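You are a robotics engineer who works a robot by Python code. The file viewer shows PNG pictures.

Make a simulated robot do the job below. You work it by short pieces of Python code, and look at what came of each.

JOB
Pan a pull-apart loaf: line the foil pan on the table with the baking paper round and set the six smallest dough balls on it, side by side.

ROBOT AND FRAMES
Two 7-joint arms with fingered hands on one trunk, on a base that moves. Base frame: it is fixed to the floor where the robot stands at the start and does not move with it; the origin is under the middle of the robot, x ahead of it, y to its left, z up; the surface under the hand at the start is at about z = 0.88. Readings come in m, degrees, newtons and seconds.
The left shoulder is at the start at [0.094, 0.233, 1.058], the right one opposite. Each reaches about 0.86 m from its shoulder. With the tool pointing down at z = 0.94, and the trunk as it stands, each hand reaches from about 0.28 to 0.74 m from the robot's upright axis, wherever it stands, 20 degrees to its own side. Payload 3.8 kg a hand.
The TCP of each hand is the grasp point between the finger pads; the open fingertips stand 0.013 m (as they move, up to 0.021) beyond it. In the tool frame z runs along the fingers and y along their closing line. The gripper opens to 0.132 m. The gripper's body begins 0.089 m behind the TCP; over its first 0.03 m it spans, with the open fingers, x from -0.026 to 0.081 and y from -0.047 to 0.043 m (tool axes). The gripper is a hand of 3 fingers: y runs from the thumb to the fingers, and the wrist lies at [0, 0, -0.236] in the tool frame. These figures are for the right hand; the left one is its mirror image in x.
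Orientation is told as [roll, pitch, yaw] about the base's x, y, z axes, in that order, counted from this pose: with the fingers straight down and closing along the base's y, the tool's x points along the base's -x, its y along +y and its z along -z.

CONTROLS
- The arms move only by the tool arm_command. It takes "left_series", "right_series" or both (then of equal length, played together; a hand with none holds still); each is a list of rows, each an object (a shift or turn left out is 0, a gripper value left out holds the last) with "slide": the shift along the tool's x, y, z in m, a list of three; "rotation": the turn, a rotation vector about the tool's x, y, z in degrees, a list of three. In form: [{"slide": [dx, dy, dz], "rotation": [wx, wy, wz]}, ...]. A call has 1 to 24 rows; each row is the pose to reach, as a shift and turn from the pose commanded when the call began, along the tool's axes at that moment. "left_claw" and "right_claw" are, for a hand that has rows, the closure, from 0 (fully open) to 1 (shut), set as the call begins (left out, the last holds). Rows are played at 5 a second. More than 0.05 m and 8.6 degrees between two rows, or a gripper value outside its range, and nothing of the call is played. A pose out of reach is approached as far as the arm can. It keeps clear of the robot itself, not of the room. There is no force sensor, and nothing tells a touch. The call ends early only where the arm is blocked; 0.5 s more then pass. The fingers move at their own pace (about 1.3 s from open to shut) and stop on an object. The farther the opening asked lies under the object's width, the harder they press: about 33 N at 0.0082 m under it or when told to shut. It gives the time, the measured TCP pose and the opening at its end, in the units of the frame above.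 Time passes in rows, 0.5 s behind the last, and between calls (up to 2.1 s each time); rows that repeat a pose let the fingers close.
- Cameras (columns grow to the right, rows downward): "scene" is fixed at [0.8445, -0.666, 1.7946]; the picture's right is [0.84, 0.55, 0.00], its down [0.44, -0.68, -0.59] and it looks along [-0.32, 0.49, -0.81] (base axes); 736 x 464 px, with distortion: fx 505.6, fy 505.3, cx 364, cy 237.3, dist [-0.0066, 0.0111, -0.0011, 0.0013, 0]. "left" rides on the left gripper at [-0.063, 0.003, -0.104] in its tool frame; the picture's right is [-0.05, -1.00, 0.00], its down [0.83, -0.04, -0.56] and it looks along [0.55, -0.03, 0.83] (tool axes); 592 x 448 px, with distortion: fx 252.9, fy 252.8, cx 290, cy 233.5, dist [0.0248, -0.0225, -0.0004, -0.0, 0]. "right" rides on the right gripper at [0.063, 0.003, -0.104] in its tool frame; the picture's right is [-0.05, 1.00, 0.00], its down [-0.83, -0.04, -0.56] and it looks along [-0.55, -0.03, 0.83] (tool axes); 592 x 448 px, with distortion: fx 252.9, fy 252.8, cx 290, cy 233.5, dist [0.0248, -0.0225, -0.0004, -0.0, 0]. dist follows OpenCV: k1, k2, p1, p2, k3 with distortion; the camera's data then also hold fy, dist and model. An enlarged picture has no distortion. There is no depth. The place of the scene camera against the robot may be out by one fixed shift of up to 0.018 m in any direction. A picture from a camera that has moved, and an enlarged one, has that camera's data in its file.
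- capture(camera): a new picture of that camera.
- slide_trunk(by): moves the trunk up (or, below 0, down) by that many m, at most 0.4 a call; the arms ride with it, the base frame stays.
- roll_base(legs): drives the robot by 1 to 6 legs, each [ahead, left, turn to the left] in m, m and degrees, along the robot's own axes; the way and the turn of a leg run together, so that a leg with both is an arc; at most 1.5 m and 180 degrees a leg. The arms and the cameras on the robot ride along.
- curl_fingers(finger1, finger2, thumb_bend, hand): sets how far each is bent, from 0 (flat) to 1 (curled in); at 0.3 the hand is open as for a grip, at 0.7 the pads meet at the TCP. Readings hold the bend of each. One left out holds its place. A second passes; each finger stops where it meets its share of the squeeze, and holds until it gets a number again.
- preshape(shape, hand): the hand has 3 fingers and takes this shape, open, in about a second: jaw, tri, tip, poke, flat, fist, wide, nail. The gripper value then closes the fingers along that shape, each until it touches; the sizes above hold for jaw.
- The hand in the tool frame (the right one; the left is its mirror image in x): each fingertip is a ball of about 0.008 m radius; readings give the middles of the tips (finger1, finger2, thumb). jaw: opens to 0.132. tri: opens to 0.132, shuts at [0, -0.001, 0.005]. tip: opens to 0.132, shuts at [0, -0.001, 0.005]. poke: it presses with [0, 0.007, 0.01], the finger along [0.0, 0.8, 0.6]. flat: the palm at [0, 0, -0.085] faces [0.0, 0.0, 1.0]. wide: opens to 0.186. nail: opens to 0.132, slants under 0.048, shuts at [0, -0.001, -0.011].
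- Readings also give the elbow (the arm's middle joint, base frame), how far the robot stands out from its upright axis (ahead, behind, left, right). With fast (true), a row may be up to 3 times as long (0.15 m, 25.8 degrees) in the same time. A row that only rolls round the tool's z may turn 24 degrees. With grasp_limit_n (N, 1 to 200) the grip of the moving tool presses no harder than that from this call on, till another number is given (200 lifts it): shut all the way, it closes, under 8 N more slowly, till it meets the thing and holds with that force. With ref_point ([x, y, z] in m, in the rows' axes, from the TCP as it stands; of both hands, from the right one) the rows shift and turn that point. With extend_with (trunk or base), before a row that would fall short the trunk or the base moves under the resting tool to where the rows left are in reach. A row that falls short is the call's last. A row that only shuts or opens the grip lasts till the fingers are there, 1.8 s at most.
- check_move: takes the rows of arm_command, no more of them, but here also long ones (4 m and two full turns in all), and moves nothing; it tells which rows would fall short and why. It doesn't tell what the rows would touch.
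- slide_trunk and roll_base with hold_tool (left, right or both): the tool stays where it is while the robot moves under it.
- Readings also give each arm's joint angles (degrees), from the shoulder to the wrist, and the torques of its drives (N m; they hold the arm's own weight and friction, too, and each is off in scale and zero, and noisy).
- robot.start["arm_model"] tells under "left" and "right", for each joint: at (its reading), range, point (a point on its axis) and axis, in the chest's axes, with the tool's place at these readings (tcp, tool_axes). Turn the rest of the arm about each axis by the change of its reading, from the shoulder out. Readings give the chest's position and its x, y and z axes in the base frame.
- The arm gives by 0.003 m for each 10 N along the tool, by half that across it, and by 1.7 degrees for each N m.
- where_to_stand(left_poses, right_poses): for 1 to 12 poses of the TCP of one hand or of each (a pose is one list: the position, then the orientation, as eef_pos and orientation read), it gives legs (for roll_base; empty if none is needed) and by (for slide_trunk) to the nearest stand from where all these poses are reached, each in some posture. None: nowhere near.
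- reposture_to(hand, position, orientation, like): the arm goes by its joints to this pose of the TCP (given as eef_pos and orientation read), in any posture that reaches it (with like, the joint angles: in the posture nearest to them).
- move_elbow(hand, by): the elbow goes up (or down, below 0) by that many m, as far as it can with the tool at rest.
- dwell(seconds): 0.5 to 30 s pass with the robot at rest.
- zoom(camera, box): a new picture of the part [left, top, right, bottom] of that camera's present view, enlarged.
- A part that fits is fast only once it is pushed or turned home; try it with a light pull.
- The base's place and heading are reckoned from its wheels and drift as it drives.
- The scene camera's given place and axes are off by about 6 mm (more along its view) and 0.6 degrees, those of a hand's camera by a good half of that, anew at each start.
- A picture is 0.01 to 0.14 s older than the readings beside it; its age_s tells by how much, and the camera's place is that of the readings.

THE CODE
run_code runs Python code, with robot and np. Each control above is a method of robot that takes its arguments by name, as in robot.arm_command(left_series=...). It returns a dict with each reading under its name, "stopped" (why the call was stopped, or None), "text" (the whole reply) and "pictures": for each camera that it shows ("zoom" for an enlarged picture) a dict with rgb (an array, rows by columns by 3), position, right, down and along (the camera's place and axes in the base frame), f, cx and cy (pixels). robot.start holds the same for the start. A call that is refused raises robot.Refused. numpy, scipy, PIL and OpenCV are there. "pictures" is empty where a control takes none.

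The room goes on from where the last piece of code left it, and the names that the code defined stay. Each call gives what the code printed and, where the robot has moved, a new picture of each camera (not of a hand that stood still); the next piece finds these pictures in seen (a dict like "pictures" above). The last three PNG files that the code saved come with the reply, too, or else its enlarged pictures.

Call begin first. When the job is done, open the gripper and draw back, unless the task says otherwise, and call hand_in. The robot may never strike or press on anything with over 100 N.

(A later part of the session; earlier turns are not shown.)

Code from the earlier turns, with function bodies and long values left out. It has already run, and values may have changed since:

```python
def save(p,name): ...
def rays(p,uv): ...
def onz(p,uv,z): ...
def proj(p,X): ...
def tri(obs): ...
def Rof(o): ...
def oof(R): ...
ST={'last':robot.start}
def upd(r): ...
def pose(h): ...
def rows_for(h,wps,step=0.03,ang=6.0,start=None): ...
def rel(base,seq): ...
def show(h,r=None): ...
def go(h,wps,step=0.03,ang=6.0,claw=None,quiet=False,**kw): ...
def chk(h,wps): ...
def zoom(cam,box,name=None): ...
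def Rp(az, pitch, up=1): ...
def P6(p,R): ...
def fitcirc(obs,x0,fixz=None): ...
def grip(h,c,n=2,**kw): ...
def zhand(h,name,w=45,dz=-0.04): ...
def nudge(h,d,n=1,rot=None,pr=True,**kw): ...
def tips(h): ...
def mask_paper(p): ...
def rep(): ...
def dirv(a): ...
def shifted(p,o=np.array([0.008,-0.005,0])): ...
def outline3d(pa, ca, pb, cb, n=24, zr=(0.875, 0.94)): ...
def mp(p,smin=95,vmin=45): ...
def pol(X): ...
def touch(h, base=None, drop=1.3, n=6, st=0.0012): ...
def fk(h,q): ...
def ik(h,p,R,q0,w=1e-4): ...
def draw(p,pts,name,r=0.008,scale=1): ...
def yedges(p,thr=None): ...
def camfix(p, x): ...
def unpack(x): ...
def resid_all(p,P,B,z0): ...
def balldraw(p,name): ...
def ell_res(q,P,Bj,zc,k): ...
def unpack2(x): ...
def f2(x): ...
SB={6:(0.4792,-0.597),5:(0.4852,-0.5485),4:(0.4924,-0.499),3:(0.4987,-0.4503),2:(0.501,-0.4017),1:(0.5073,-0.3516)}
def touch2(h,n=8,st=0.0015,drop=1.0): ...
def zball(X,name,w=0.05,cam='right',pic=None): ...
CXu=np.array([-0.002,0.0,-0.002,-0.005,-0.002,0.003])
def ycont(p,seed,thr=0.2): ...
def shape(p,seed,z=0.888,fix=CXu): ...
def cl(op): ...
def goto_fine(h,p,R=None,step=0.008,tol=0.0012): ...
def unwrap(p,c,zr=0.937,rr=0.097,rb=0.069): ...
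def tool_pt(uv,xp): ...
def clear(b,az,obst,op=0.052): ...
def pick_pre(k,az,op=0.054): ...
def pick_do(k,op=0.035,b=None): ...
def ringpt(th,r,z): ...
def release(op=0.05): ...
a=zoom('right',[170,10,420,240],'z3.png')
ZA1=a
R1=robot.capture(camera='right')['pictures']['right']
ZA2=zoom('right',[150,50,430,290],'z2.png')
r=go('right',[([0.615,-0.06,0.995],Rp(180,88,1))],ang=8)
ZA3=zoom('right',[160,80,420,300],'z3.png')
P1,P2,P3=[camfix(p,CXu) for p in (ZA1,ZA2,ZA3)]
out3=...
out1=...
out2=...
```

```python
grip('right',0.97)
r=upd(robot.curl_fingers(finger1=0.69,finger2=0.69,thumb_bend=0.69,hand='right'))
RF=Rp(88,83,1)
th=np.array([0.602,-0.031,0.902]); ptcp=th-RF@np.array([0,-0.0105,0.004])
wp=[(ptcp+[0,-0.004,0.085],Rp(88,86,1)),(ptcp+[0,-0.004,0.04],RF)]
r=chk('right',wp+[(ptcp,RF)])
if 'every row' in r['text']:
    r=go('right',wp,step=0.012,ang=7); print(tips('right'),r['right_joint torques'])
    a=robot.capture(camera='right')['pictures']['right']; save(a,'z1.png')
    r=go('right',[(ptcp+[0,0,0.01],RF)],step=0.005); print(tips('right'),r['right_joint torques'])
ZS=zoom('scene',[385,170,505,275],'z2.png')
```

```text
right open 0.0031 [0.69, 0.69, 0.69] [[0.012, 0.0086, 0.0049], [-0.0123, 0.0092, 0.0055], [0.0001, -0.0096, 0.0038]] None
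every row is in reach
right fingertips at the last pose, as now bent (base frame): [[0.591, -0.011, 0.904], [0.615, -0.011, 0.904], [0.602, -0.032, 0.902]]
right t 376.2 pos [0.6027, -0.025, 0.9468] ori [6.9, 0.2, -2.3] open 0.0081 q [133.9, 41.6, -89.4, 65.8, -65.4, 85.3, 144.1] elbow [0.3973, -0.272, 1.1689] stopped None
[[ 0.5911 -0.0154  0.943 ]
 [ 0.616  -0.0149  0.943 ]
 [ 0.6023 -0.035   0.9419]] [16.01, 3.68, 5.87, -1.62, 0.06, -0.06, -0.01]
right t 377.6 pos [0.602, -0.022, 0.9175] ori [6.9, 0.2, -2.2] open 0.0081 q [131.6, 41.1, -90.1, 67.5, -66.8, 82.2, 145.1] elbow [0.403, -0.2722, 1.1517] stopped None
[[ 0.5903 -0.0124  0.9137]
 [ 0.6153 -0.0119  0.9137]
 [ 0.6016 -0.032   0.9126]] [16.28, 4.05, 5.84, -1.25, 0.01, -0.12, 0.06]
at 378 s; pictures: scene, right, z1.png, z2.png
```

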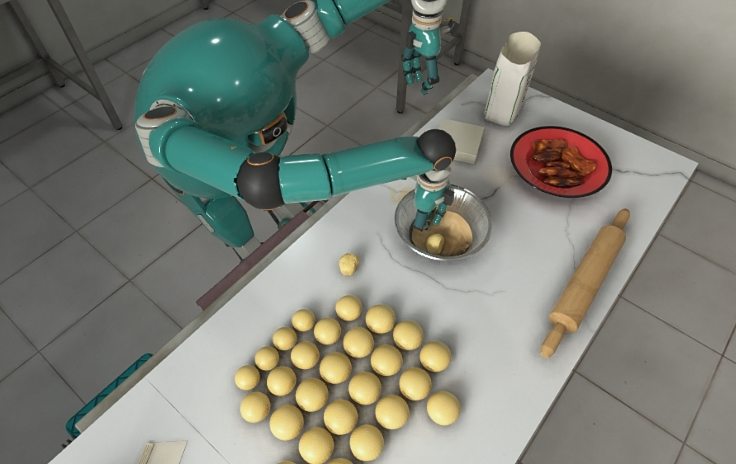

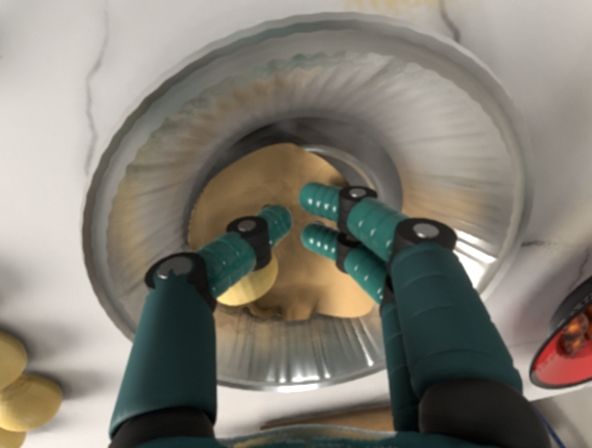

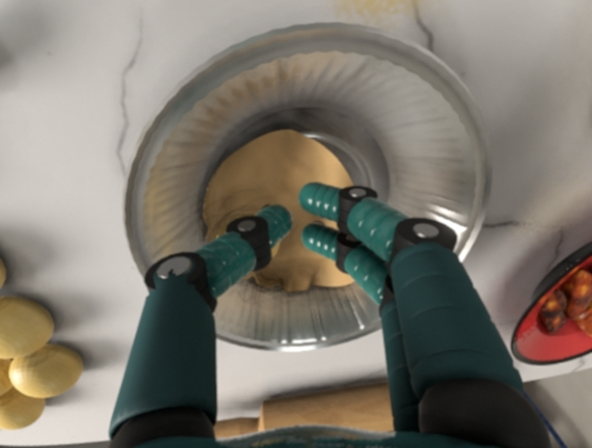

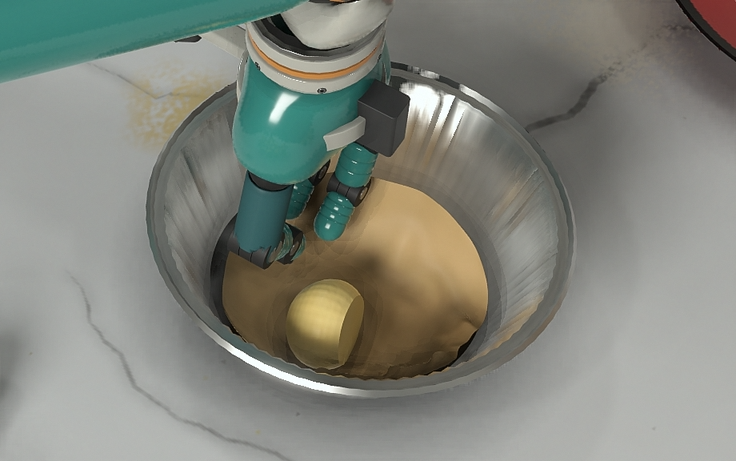

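```python
nudge('right',[0.004,0.001,-0.014],4); print(tips('right'))
touch('right',ST['last']['right_joint torques'][0],drop=1.3,n=8); print(tips('right'))
r=upd(robot.curl_fingers(finger1=0.6,finger2=0.6,hand='right')); print(r['right_joint torques'],tips('right'))
ZS=zoom('scene',[385,170,505,275],'z1.png')
nudge('right',0.008*dirv(135),4); print(tips('right'))
ZS=zoom('scene',[385,170,505,275],'z2.png')
```

```text
[0.6068, -0.021, 0.9029] [7.3, 0.0, -1.9] [16.09, 3.8, 5.83, -1.46, 0.0, -0.15, 0.0] 0.0081 [[0.012, 0.0086, 0.0049], [-0.0129, 0.0101, 0.005], [0.0, -0.0105, 0.0037]] None
[[ 0.5951 -0.0115  0.8991]
 [ 0.62   -0.0108  0.8992]
 [ 0.6065 -0.0309  0.8979]]
[0.6068, -0.0204, 0.9028] [7.3, 0.0, -1.9] [16.26, 3.84, 5.84, -0.9, 0.02, -0.15, 0.05] 0.0081 [[0.012, 0.0086, 0.0049], [-0.0129, 0.0101, 0.005], [0.0, -0.0105, 0.0037]] None
[0.6067, -0.0204, 0.9027] [7.3, 0.0, -1.9] [16.44, 4.09, 5.98, -1.14, 0.05, -0.08, 0.04] 0.0081 [[0.012, 0.0086, 0.0049], [-0.0129, 0.0101, 0.005], [0.0, -0.0105, 0.0037]] None
[0.6061, -0.0213, 0.9016] [7.3, 0.0, -1.9] [16.24, 4.04, 5.82, -0.9, 0.01, -0.15, 0.06] 0.0081 [[0.012, 0.0086, 0.0049], [-0.0129, 0.0101, 0.005], [0.0, -0.0105, 0.0037]] None
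[0.6063, -0.0203, 0.8999] [7.3, 0.0, -1.9] [16.24, 3.86, 5.86, -0.99, 0.02, -0.11, 0.03] 0.0081 [[0.012, 0.0086, 0.0049], [-0.0129, 0.0101, 0.005], [0.0, -0.0105, 0.0037]] None
[0.6063, -0.0202, 0.8995] [7.3, 0.0, -1.9] [14.65, 3.62, 5.14, -0.58, 0.01, -0.21, 0.08] 0.008 [[0.012, 0.0086, 0.0049], [-0.0129, 0.0101, 0.005], [-0.0006, -0.0105, 0.0039]] None
[[ 0.5946 -0.0107  0.8957]
 [ 0.6195 -0.01    0.8958]
 [ 0.6066 -0.0301  0.8943]]
[14.43, 3.51, 4.77, -0.8, -0.05, 0.01, 0.04] [[ 0.5944  0.0049  0.8978]
 [ 0.6189  0.0044  0.8983]
 [ 0.6061 -0.0297  0.8945]]
[0.6009, -0.0146, 0.8995] [7.1, 0.1, -1.9] [14.62, 3.8, 4.93, -0.71, -0.07, -0.04, 0.05] 0.0257 [[0.0126, 0.0239, 0.0053], [-0.0119, 0.0243, 0.0048], [0.0011, -0.0154, 0.0032]] None
[[ 0.5891  0.0102  0.8972]
 [ 0.6136  0.0097  0.8977]
 [ 0.5993 -0.0294  0.8944]]
at 384 s; pictures: scene, right, z1.png, z2.png
```

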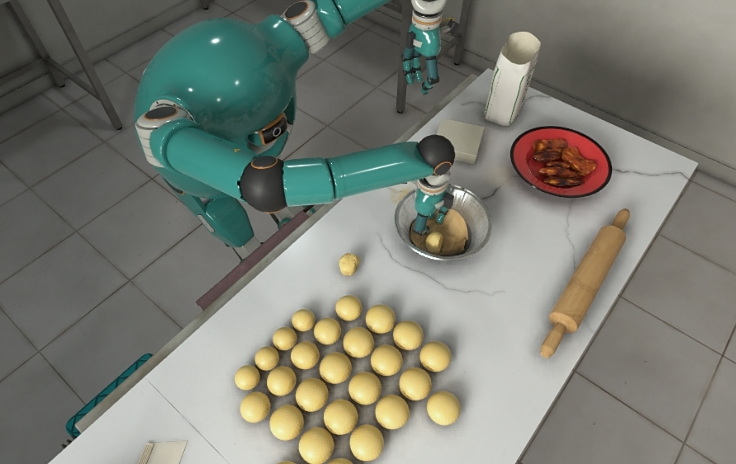

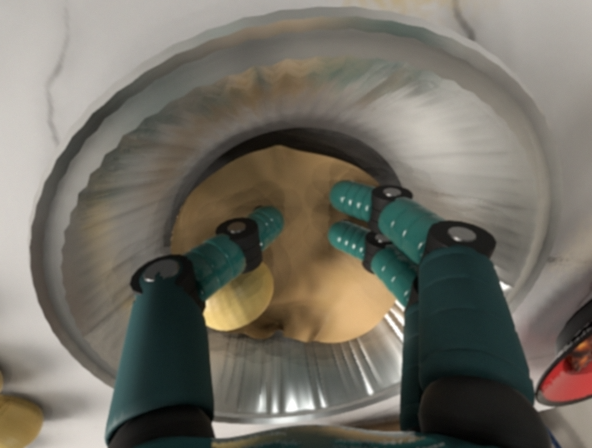

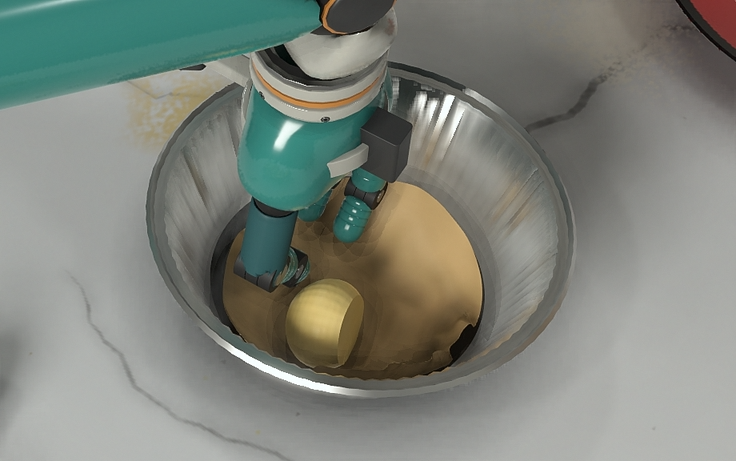

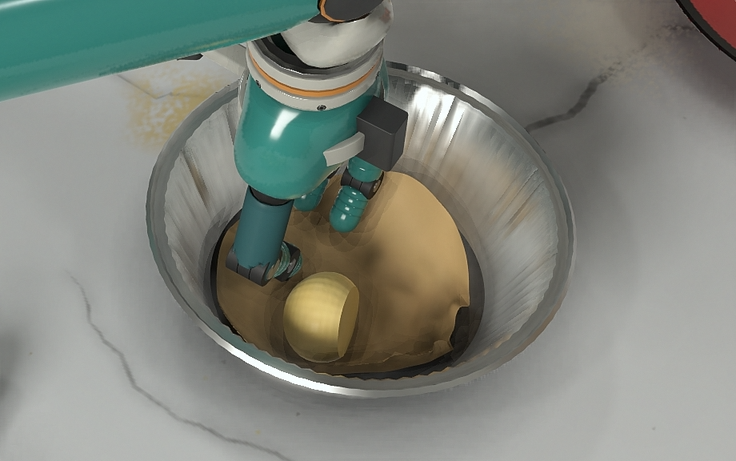

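```python
r=upd(robot.curl_fingers(finger1=0.50,finger2=0.46,hand='right')); print(r['right_joint torques'],tips('right'))
ZS=zoom('scene',[385,170,505,275],'z1.png')
nudge('right',[0,0,0.012],4)
r=go('right',[([0.603,-0.015,0.96],None),([0.61,-0.03,0.995],Rp(130,88,1)),([0.615,-0.06,0.995],Rp(180,88,1))],step=0.012,ang=8)
grip('right',0.3)
ZA3=zoom('right',[160,80,420,300],'z3.png')
ZS=zoom('scene',[385,170,505,275],'z2.png')
```

```text
[14.54, 3.75, 4.98, -0.89, 0.11, -0.04, 0.03] [[ 0.5904  0.0273  0.8994]
 [ 0.614   0.0327  0.8992]
 [ 0.6006 -0.0232  0.895 ]]
[0.6001, -0.0161, 0.9095] [7.3, 0.0, -1.9] [16.75, 4.59, 6.04, -1.26, 0.08, -0.04, 0.05] 0.0381 [[0.0117, 0.0413, 0.0051], [-0.0117, 0.0474, 0.006], [0.0007, -0.0112, 0.0037]] None
right t 391.1 pos [0.6145, -0.0591, 0.9957] ori [2.0, 0.1, 90.2] open 0.0379 q [134.7, 37.3, -82.1, 52.2, -72.5, 101.6, 45.5] elbow [0.4005, -0.2424, 1.1728] stopped None
right open 0.0908 [0.42, 0.42, 0.43] [[0.0127, 0.054, 0.0047], [-0.0123, 0.0544, 0.0052], [-0.0007, -0.0549, 0.0043]] None
at 393 s; pictures: scene, right, z1.png, z3.png, z2.png
```

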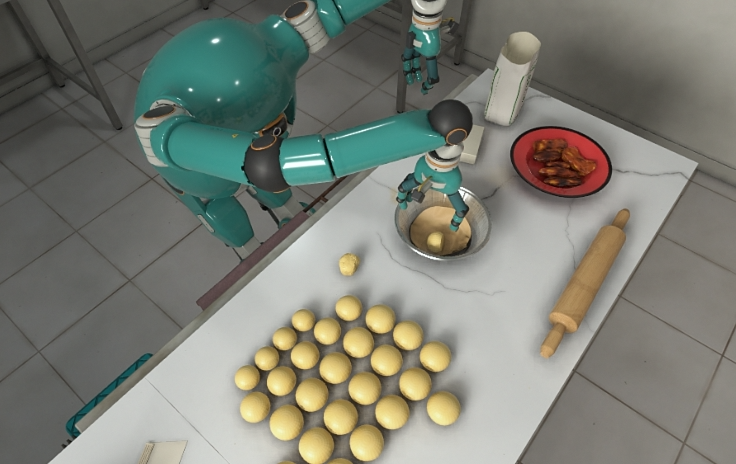

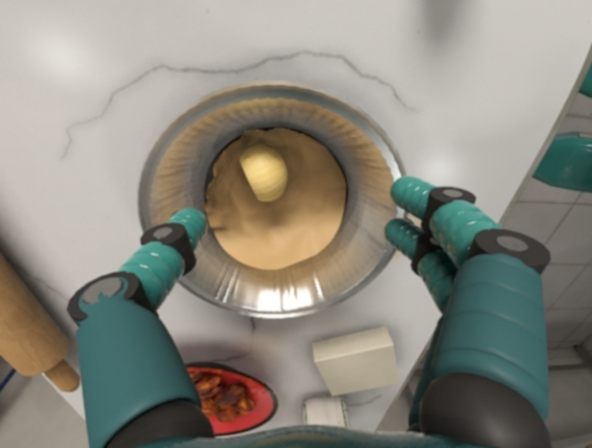

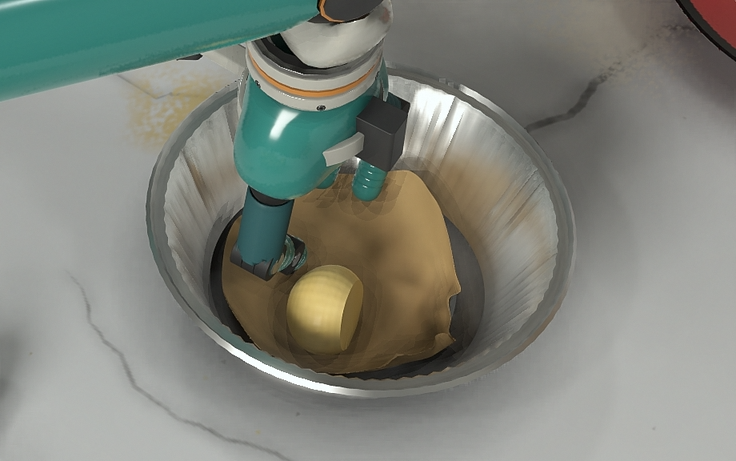

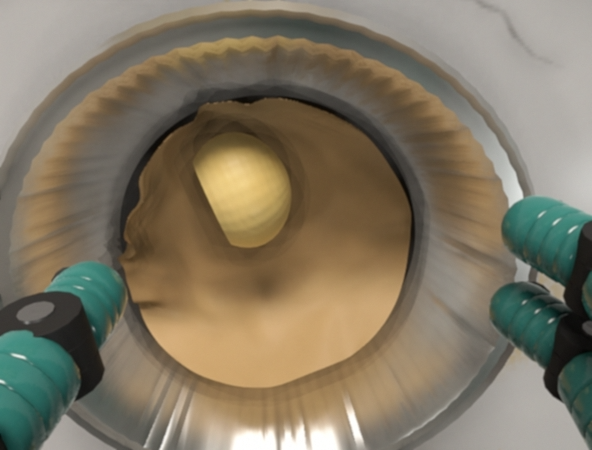

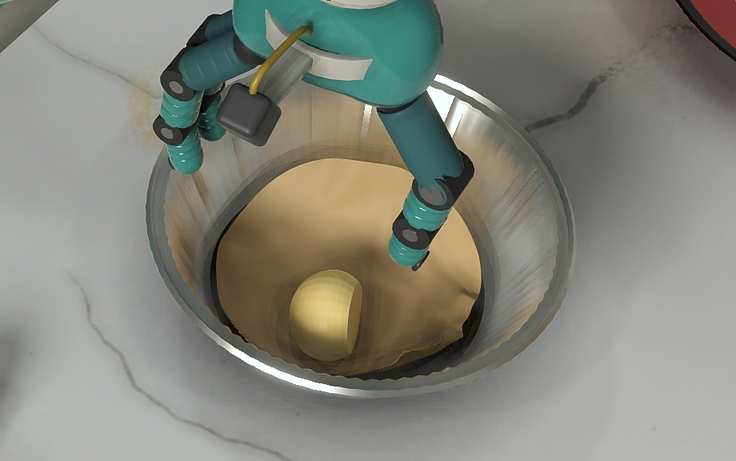

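```python
P3=camfix(ZA3,CXu)
Bc=onz(P3,(243,189),0.9035); e=onz(P3,[(195,165),(230,243)],0.91); t=e[1]-e[0]; azn=np.degrees(np.arctan2(t[1],t[0]))-90; print(Bc,azn)
grip('right',0.5)
r=upd(robot.curl_fingers(thumb_bend=0.92,hand='right')); r=upd(robot.curl_fingers(finger1=0.6,finger2=0.6,hand='right')); print(r['right_fingertips'])
RT=Rp(azn+180,90,1); dn=dirv(azn)
tip0=Bc-0.031*dn; tip0[2]=0.921
p0=tip0-RT@np.array([0,0.0245,0.005])
r=go('right',[(p0+[0,0,0.05],RT),(p0,RT)],step=0.01); print(tips('right'))
ZS=zoom('scene',[385,170,505,275],'z1.png')
nudge('right',0.018*dn,9); print(tips('right'))
ZS=zoom('scene',[385,170,505,275],'z2.png')
```

```text
[ 0.6354 -0.0517  0.9035] 15.045309821206175
right open 0.0648 [0.51, 0.5, 0.5] [[0.0121, 0.04, 0.0046], [-0.0118, 0.0403, 0.0059], [0.0013, -0.0413, 0.0036]] None
[[0.0122, 0.0259, 0.0046], [-0.0118, 0.0239, 0.0048], [0.0001, 0.0225, -0.027]]
right t 399.2 pos [0.6316, -0.0532, 0.927] ori [-0.1, 0.1, 104.8] open 0.0209 q [129.0, 36.9, -83.2, 56.0, -76.4, 93.7, 32.5] elbow [0.4093, -0.2516, 1.1357] stopped None
[[ 0.6097 -0.0716  0.9224]
 [ 0.6055 -0.0479  0.9221]
 [ 0.6096 -0.0591  0.9566]]
[0.6461, -0.0488, 0.925] [0.0, 0.1, 104.7] [17.59, 4.44, 4.77, -0.38, -0.08, 0.0, 0.05] 0.0206 [[0.0122, 0.0259, 0.0046], [-0.0118, 0.0239, 0.0048], [-0.0002, 0.0233, -0.0282]] None
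[[ 0.6241 -0.0672  0.9204]
 [ 0.62   -0.0435  0.9202]
 [ 0.6235 -0.0545  0.9532]]
at 401 s; pictures: scene, right, z1.png, z2.png
```

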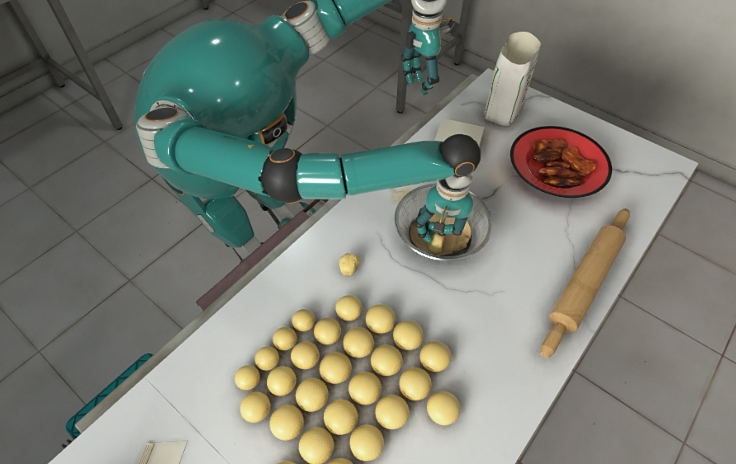

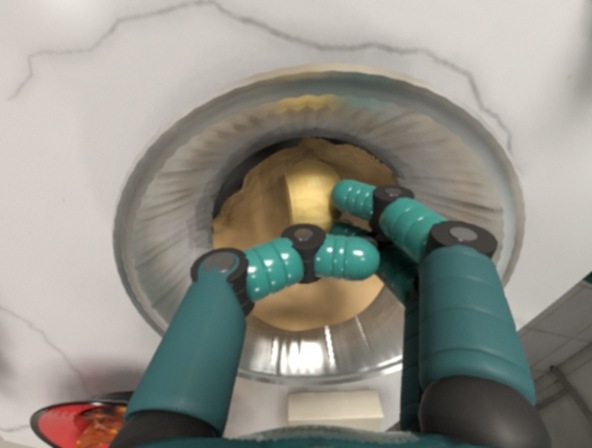

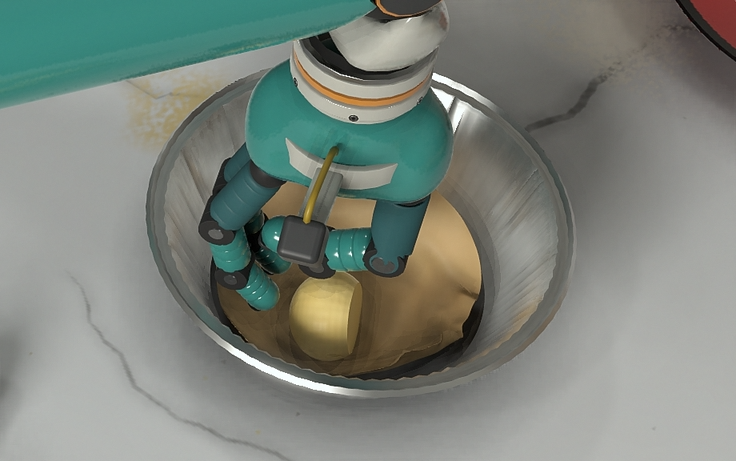

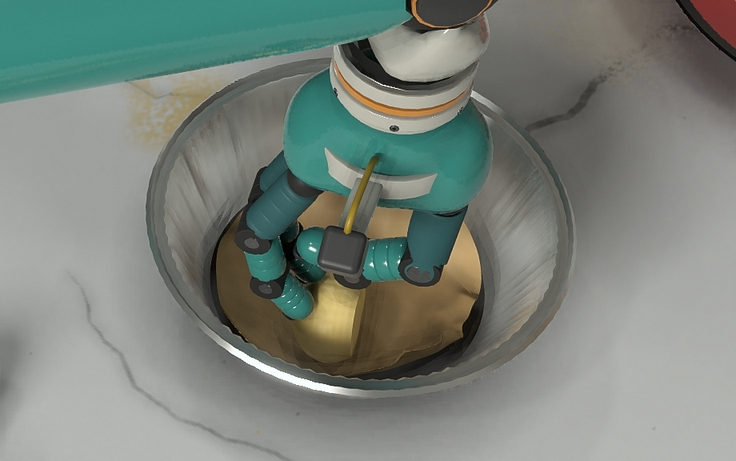

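```python
nudge('right',0.008*dn+[0,0,-0.001],5); print(tips('right'))
ZS=zoom('scene',[385,170,505,275],'z1.png')
nudge('right',0.009*dn,5); print(tips('right'))
ZS=zoom('scene',[385,170,505,275],'z2.png')
```

```text
[0.6553, -0.0461, 0.9257] [0.0, 0.1, 104.8] [17.42, 4.48, 4.13, -0.57, -0.15, -0.01, 0.02] 0.0208 [[0.0122, 0.0259, 0.0046], [-0.0118, 0.0239, 0.0048], [0.0005, 0.0216, -0.0291]] None
[[ 0.6334 -0.0645  0.9211]
 [ 0.6292 -0.0408  0.9209]
 [ 0.6345 -0.0521  0.9548]]
[0.6637, -0.0438, 0.9245] [0.0, 0.1, 104.8] [16.96, 5.05, 3.78, -0.34, -0.11, -0.13, 0.06] 0.0213 [[0.0122, 0.0259, 0.0046], [-0.0118, 0.0239, 0.0048], [0.0005, 0.0216, -0.0291]] None
[[ 0.6418 -0.0622  0.9199]
 [ 0.6376 -0.0385  0.9197]
 [ 0.6429 -0.0498  0.9536]]
at 404 s; pictures: scene, right, z1.png, z2.png
```

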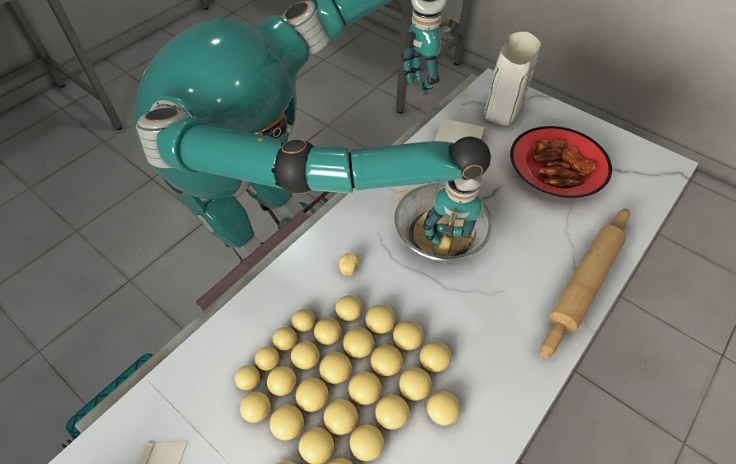

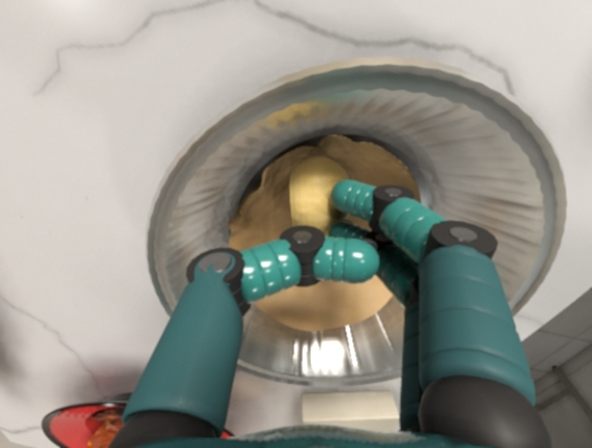

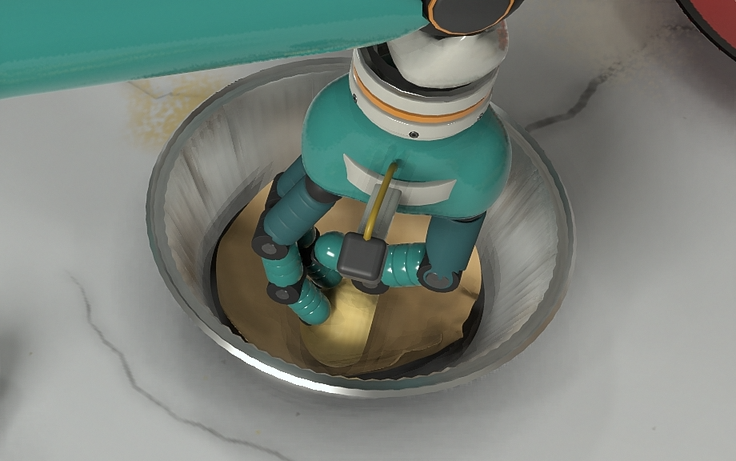

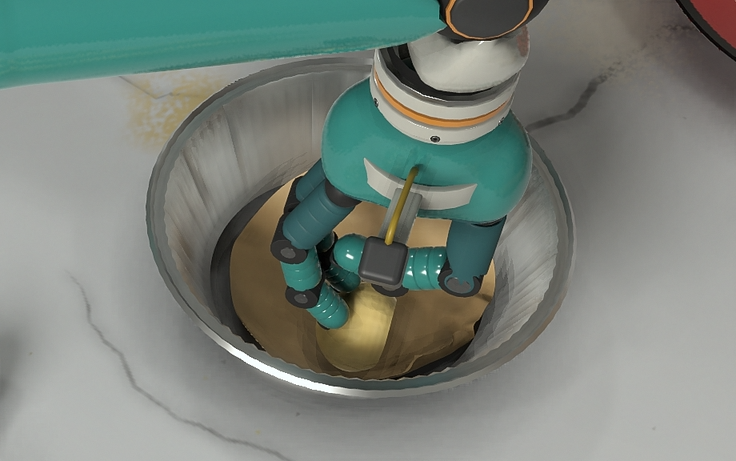

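```python
nudge('right',0.004*dn+[0,0,0.007],5); print(tips('right'))
ZS=zoom('scene',[385,170,505,275],'z1.png')
a=zoom('right',[200,110,420,300],'z2.png')
```

```text
[0.6666, -0.0441, 0.9312] [-0.1, 0.1, 104.8] [18.05, 5.32, 3.56, -0.3, -0.03, 0.02, 0.07] 0.0195 [[0.0122, 0.0259, 0.0046], [-0.0118, 0.0239, 0.0048], [-0.0003, 0.0219, -0.0268]] None
[[ 0.6447 -0.0625  0.9266]
 [ 0.6405 -0.0388  0.9263]
 [ 0.6453 -0.0494  0.958 ]]
at 406 s; pictures: scene, right, z1.png, z2.png
```

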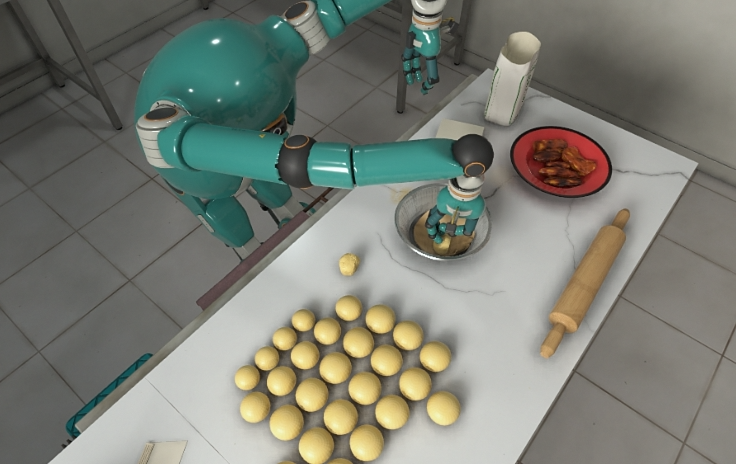

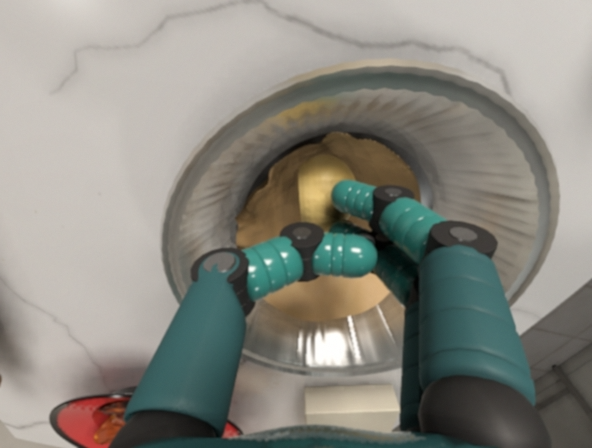

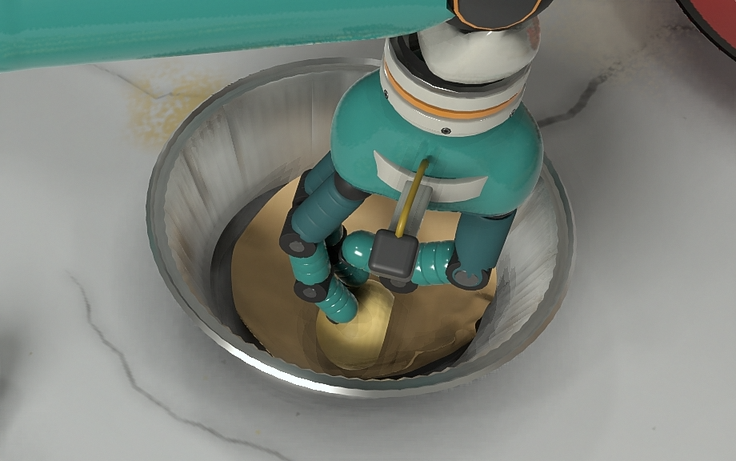

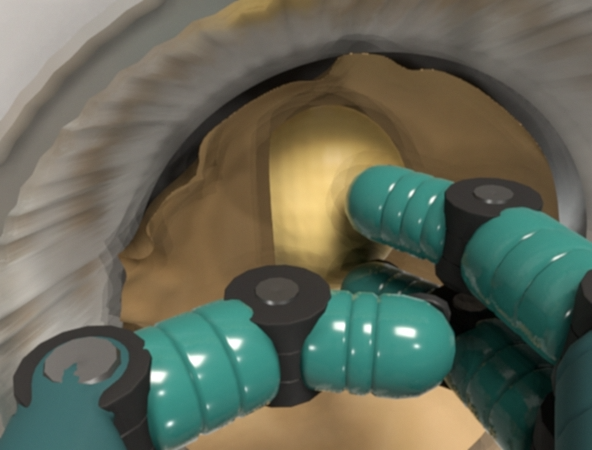

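```python
nudge('right',0.012*dn,6); print(tips('right'))
ZS=zoom('scene',[385,170,505,275],'z1.png')
a=zoom('right',[200,110,420,300],'z2.png')
```

```text
[0.6759, -0.0402, 0.9318] [-0.1, 0.1, 104.8] [17.6, 5.69, 1.64, -0.22, -0.14, 0.04, 0.07] 0.0211 [[0.0122, 0.0259, 0.0046], [-0.0118, 0.0239, 0.0048], [-0.0003, 0.0219, -0.0286]] None
[[ 0.654  -0.0586  0.9272]
 [ 0.6498 -0.0349  0.9269]
 [ 0.6546 -0.0455  0.9604]]
at 408 s; pictures: scene, right, z1.png, z2.png
```

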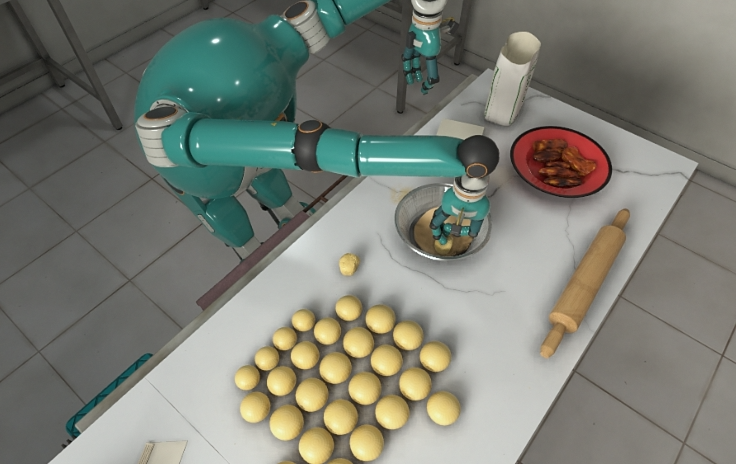

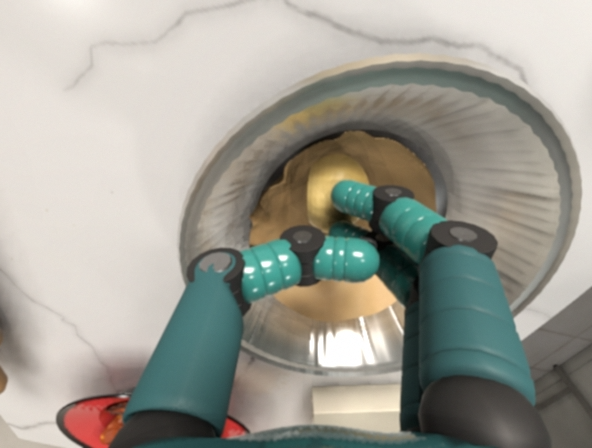

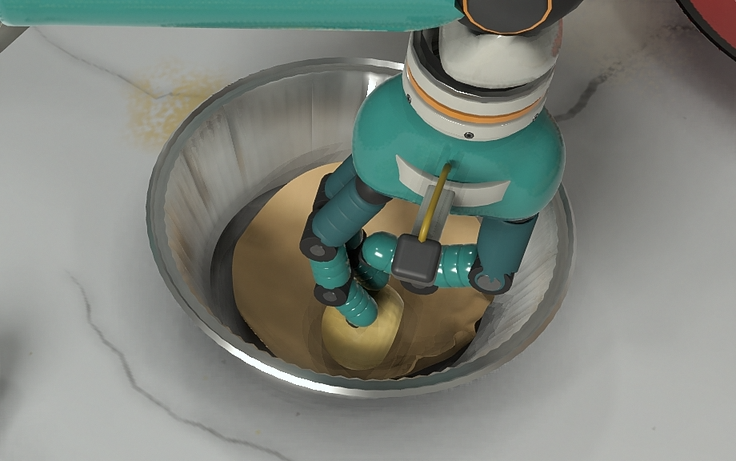

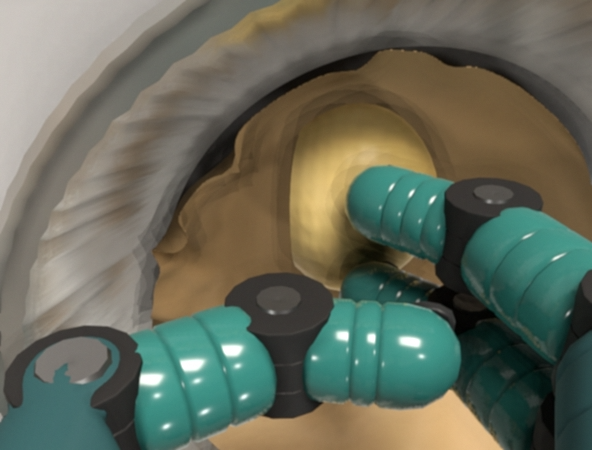

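```python
p,R=pose('right')
r=go('right',[(p+0.012*dn+[0,0,0.001],Rp(azn+180,95,1))],step=0.002,ang=1); print(tips('right'))
ZS=zoom('scene',[385,170,505,275],'z1.png')
a=zoom('right',[200,110,420,300],'z2.png')
```

```text
right t 409.4 pos [0.687, -0.0391, 0.9308] ori [-5.0, 0.0, 105.2] open 0.0209 q [130.3, 25.0, -85.2, 30.6, -77.7, 91.2, 18.5] elbow [0.4058, -0.1824, 1.1288] stopped None
[[ 0.6657 -0.0575  0.924 ]
 [ 0.6613 -0.0338  0.9239]
 [ 0.6635 -0.0452  0.9574]]
at 410 s; pictures: scene, right, z1.png, z2.png
```

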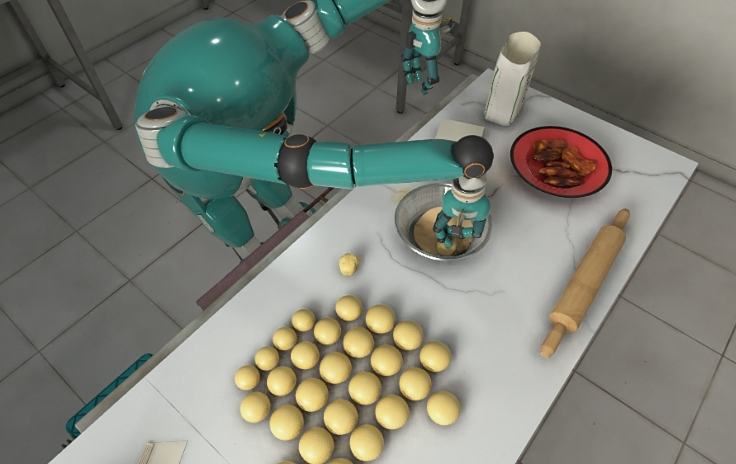

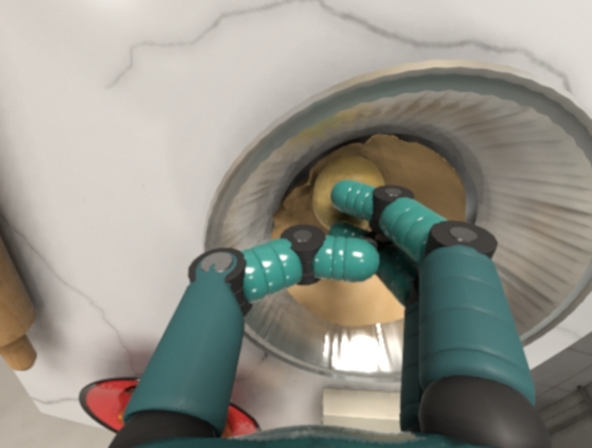

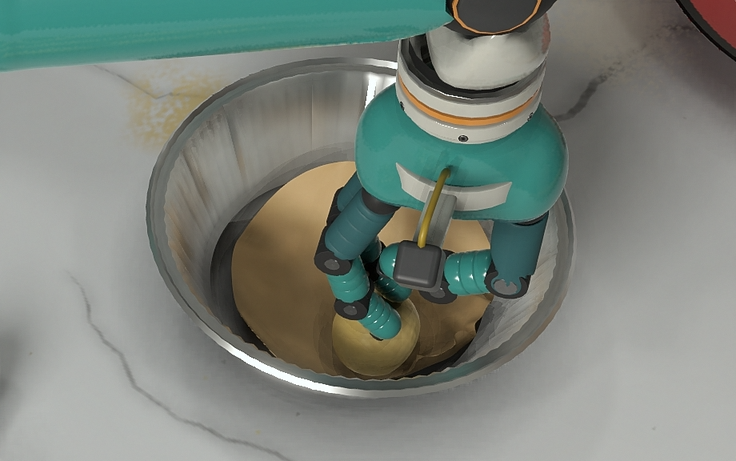

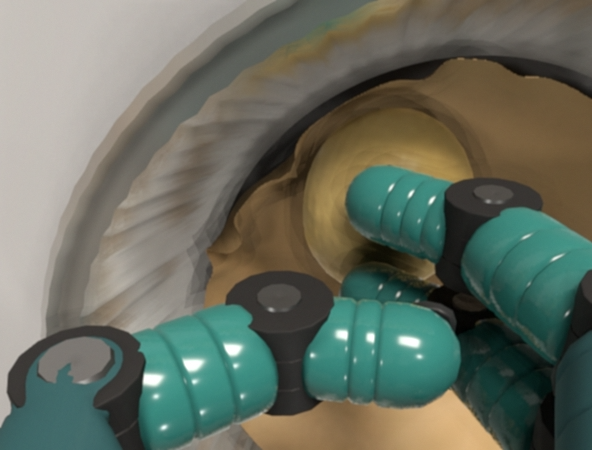

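```python
p,R=pose('right')
r=go('right',[(p+[0,0,0.015],None),(p+[-0.03,0,0.05],None),([0.615,-0.06,0.995],Rp(180,88,1))],step=0.01)
grip('right',0.3)
ZA3=zoom('right',[160,80,420,300],'z3.png')
ZS=zoom('scene',[385,170,505,275],'z2.png')
r=go('right',[([0.622,-0.03,0.995],Rp(270,90,1))],ang=8)
ZA2=zoom('right',[150,20,440,270],'z1.png')
```

```text
right t 412.4 pos [0.6152, -0.0588, 0.9971] ori [2.1, 0.2, 90.2] open 0.0184 q [135.6, 37.1, -83.5, 51.6, -71.4, 101.5, 44.9] elbow [0.398, -0.2417, 1.1741] stopped None
right open 0.0913 [0.42, 0.42, 0.43] [[0.0123, 0.0548, 0.0069], [-0.0126, 0.0534, 0.0046], [0.0003, -0.0545, 0.0041]] None
right t 416.8 pos [0.6218, -0.0301, 0.9943] ori [-0.4, -0.2, -180.1] open 0.0914 q [133.8, 32.5, -77.5, 48.0, -77.5, 102.1, -43.8] elbow [0.4032, -0.2231, 1.1647] stopped None
at 417 s; pictures: scene, right, z3.png, z2.png, z1.png
```

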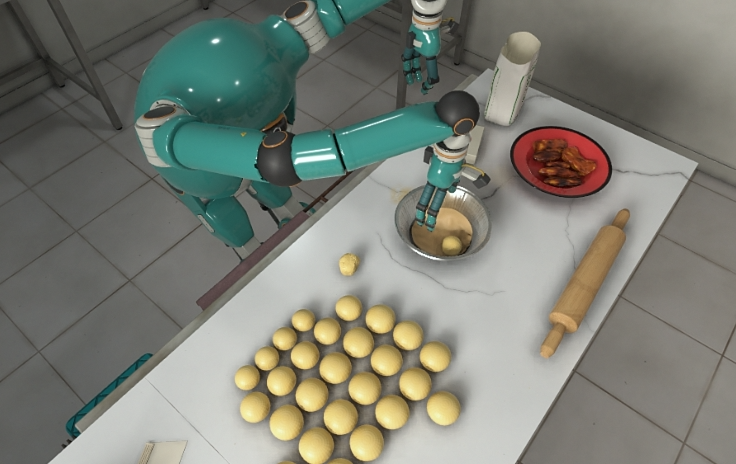

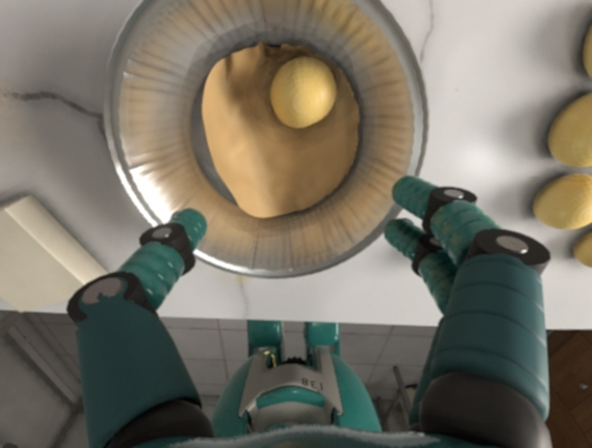

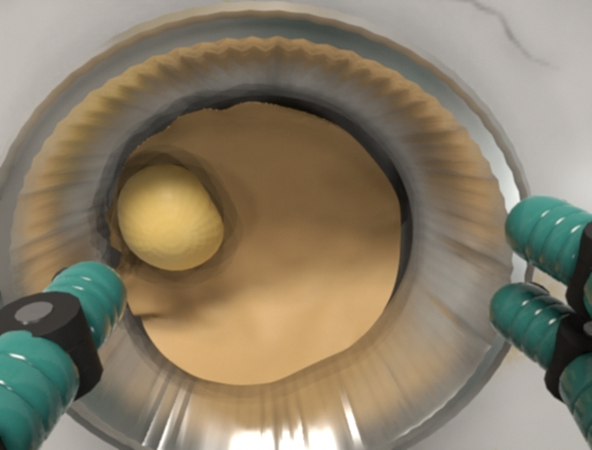

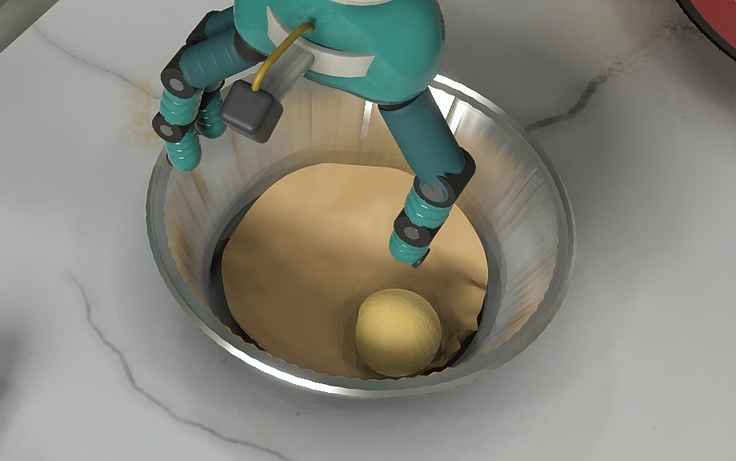

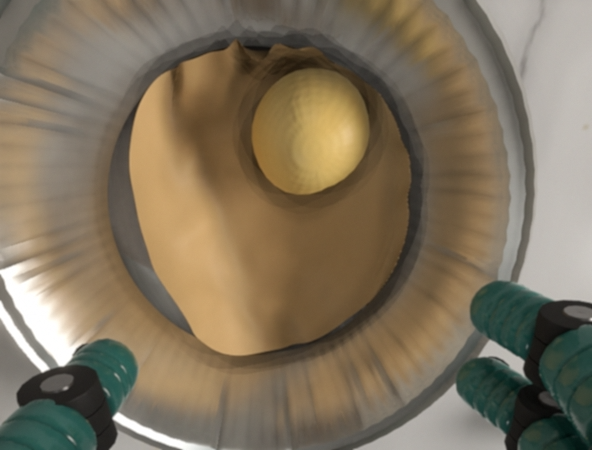

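```python
P2,P3=[camfix(p,CXu) for p in (ZA2,ZA3)]
X,e=tri([(P2,(310,131)),(P3,(170,217))]); print(X,e,pol(X))
r=go('right',[([0.55,-0.2,1.0],Rp(220,90,1))],step=0.035,ang=8,quiet=True)
a=pick_pre(4,182,op=0.051)
q=camfix(a,CXu); T=tips('right'); L=T.copy(); L[:,2]=0.892
draw(q,np.r_[T,L],'z2.png')
draw(q,[[SB[4][0],SB[4][1],0.893]],'z3.png',r=0.0228)
```

```text
[ 0.6668 -0.0391  0.8966] [0.000631822936243933, 0.0006318229362438324] (-34, 0.048, 0.015)
right t 423.2 pos [0.4924, -0.4982, 0.9323] ori [0.2, 0.1, 92.1] open 0.0505 q [116.4, 101.7, -82.8, 86.6, -75.5, 93.4, 9.3] elbow [0.1946, -0.528, 1.1478] stopped None
at 423 s; pictures: scene, right, z1.png, z2.png, z3.png
```

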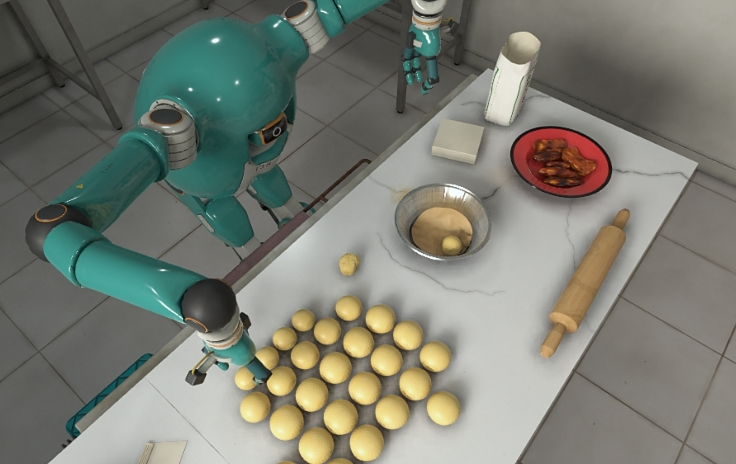

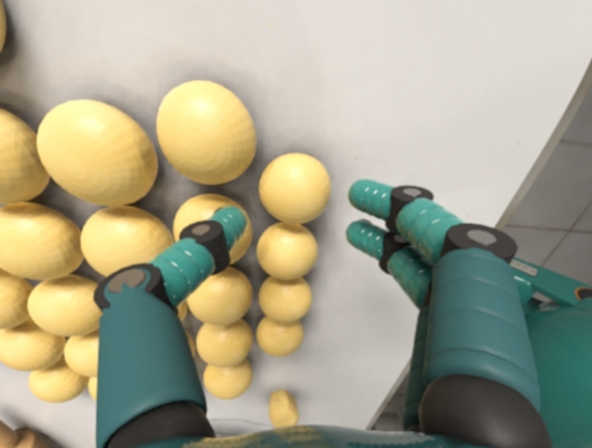

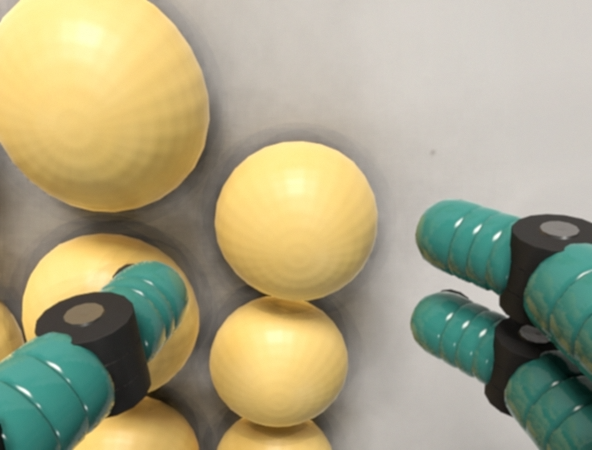

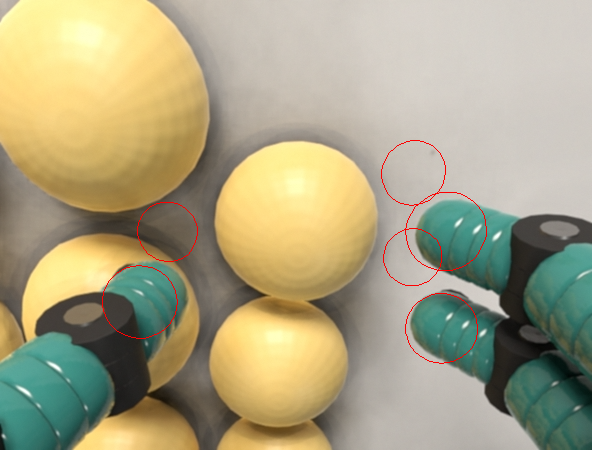

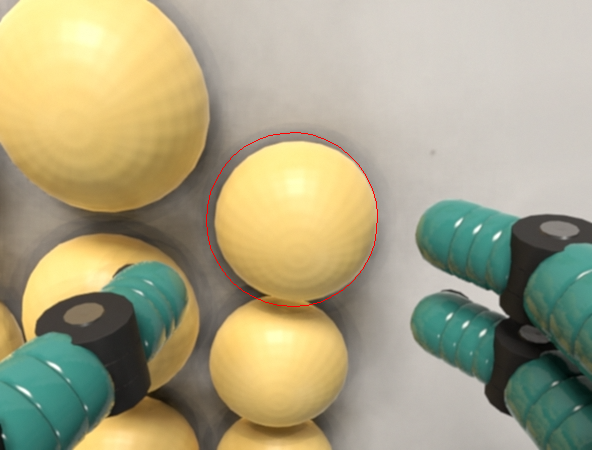

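```python
def pick_do(b,op=0.035,z=0.8975):
    goto_fine('right',[b[0],b[1],z],step=0.005); print(tips('right'),ST['last']['right_joint torques'])
    a=zoom('right',[190,130,410,300],'z1.png')
    grip('right',cl(op),n=5,grasp_limit_n=2.0); ST['zpick']=pose('right')[0][2]
    a=zoom('right',[190,130,410,300],'z2.png')
    nudge('right',[0,0,0.016],5)
    a=zoom('right',[190,130,410,300],'z3.png')
pick_do((0.4902,-0.4988)); print(ST['zpick'])
```

```text
right t 425.5 pos [0.4912, -0.498, 0.8969] ori [0.2, 0.1, 92.2] open 0.0505 q [112.4, 102.1, -84.1, 89.1, -75.6, 87.9, 9.8] elbow [0.1937, -0.5346, 1.1415] stopped None
[[ 0.4598 -0.5113  0.8919]
 [ 0.4573 -0.487   0.8918]
 [ 0.5251 -0.496   0.8929]] [8.14, 4.03, 6.71, -0.7, -0.09, -0.03, 0.05]
right open 0.0352 [0.59, 0.6, 0.59] [[0.0125, 0.0251, 0.0051], [-0.0127, 0.0249, 0.0046], [0.0, -0.0263, 0.0041]] None
[0.4911, -0.4962, 0.9147] [0.2, 0.1, 92.1] [8.22, 3.91, 6.71, -0.59, -0.06, 0.0, 0.07] 0.0343 [[0.0125, 0.0251, 0.0051], [-0.0127, 0.0249, 0.0046], [0.0, -0.0263, 0.0041]] None
0.897
at 429 s; pictures: scene, right, z1.png, z2.png, z3.png
```

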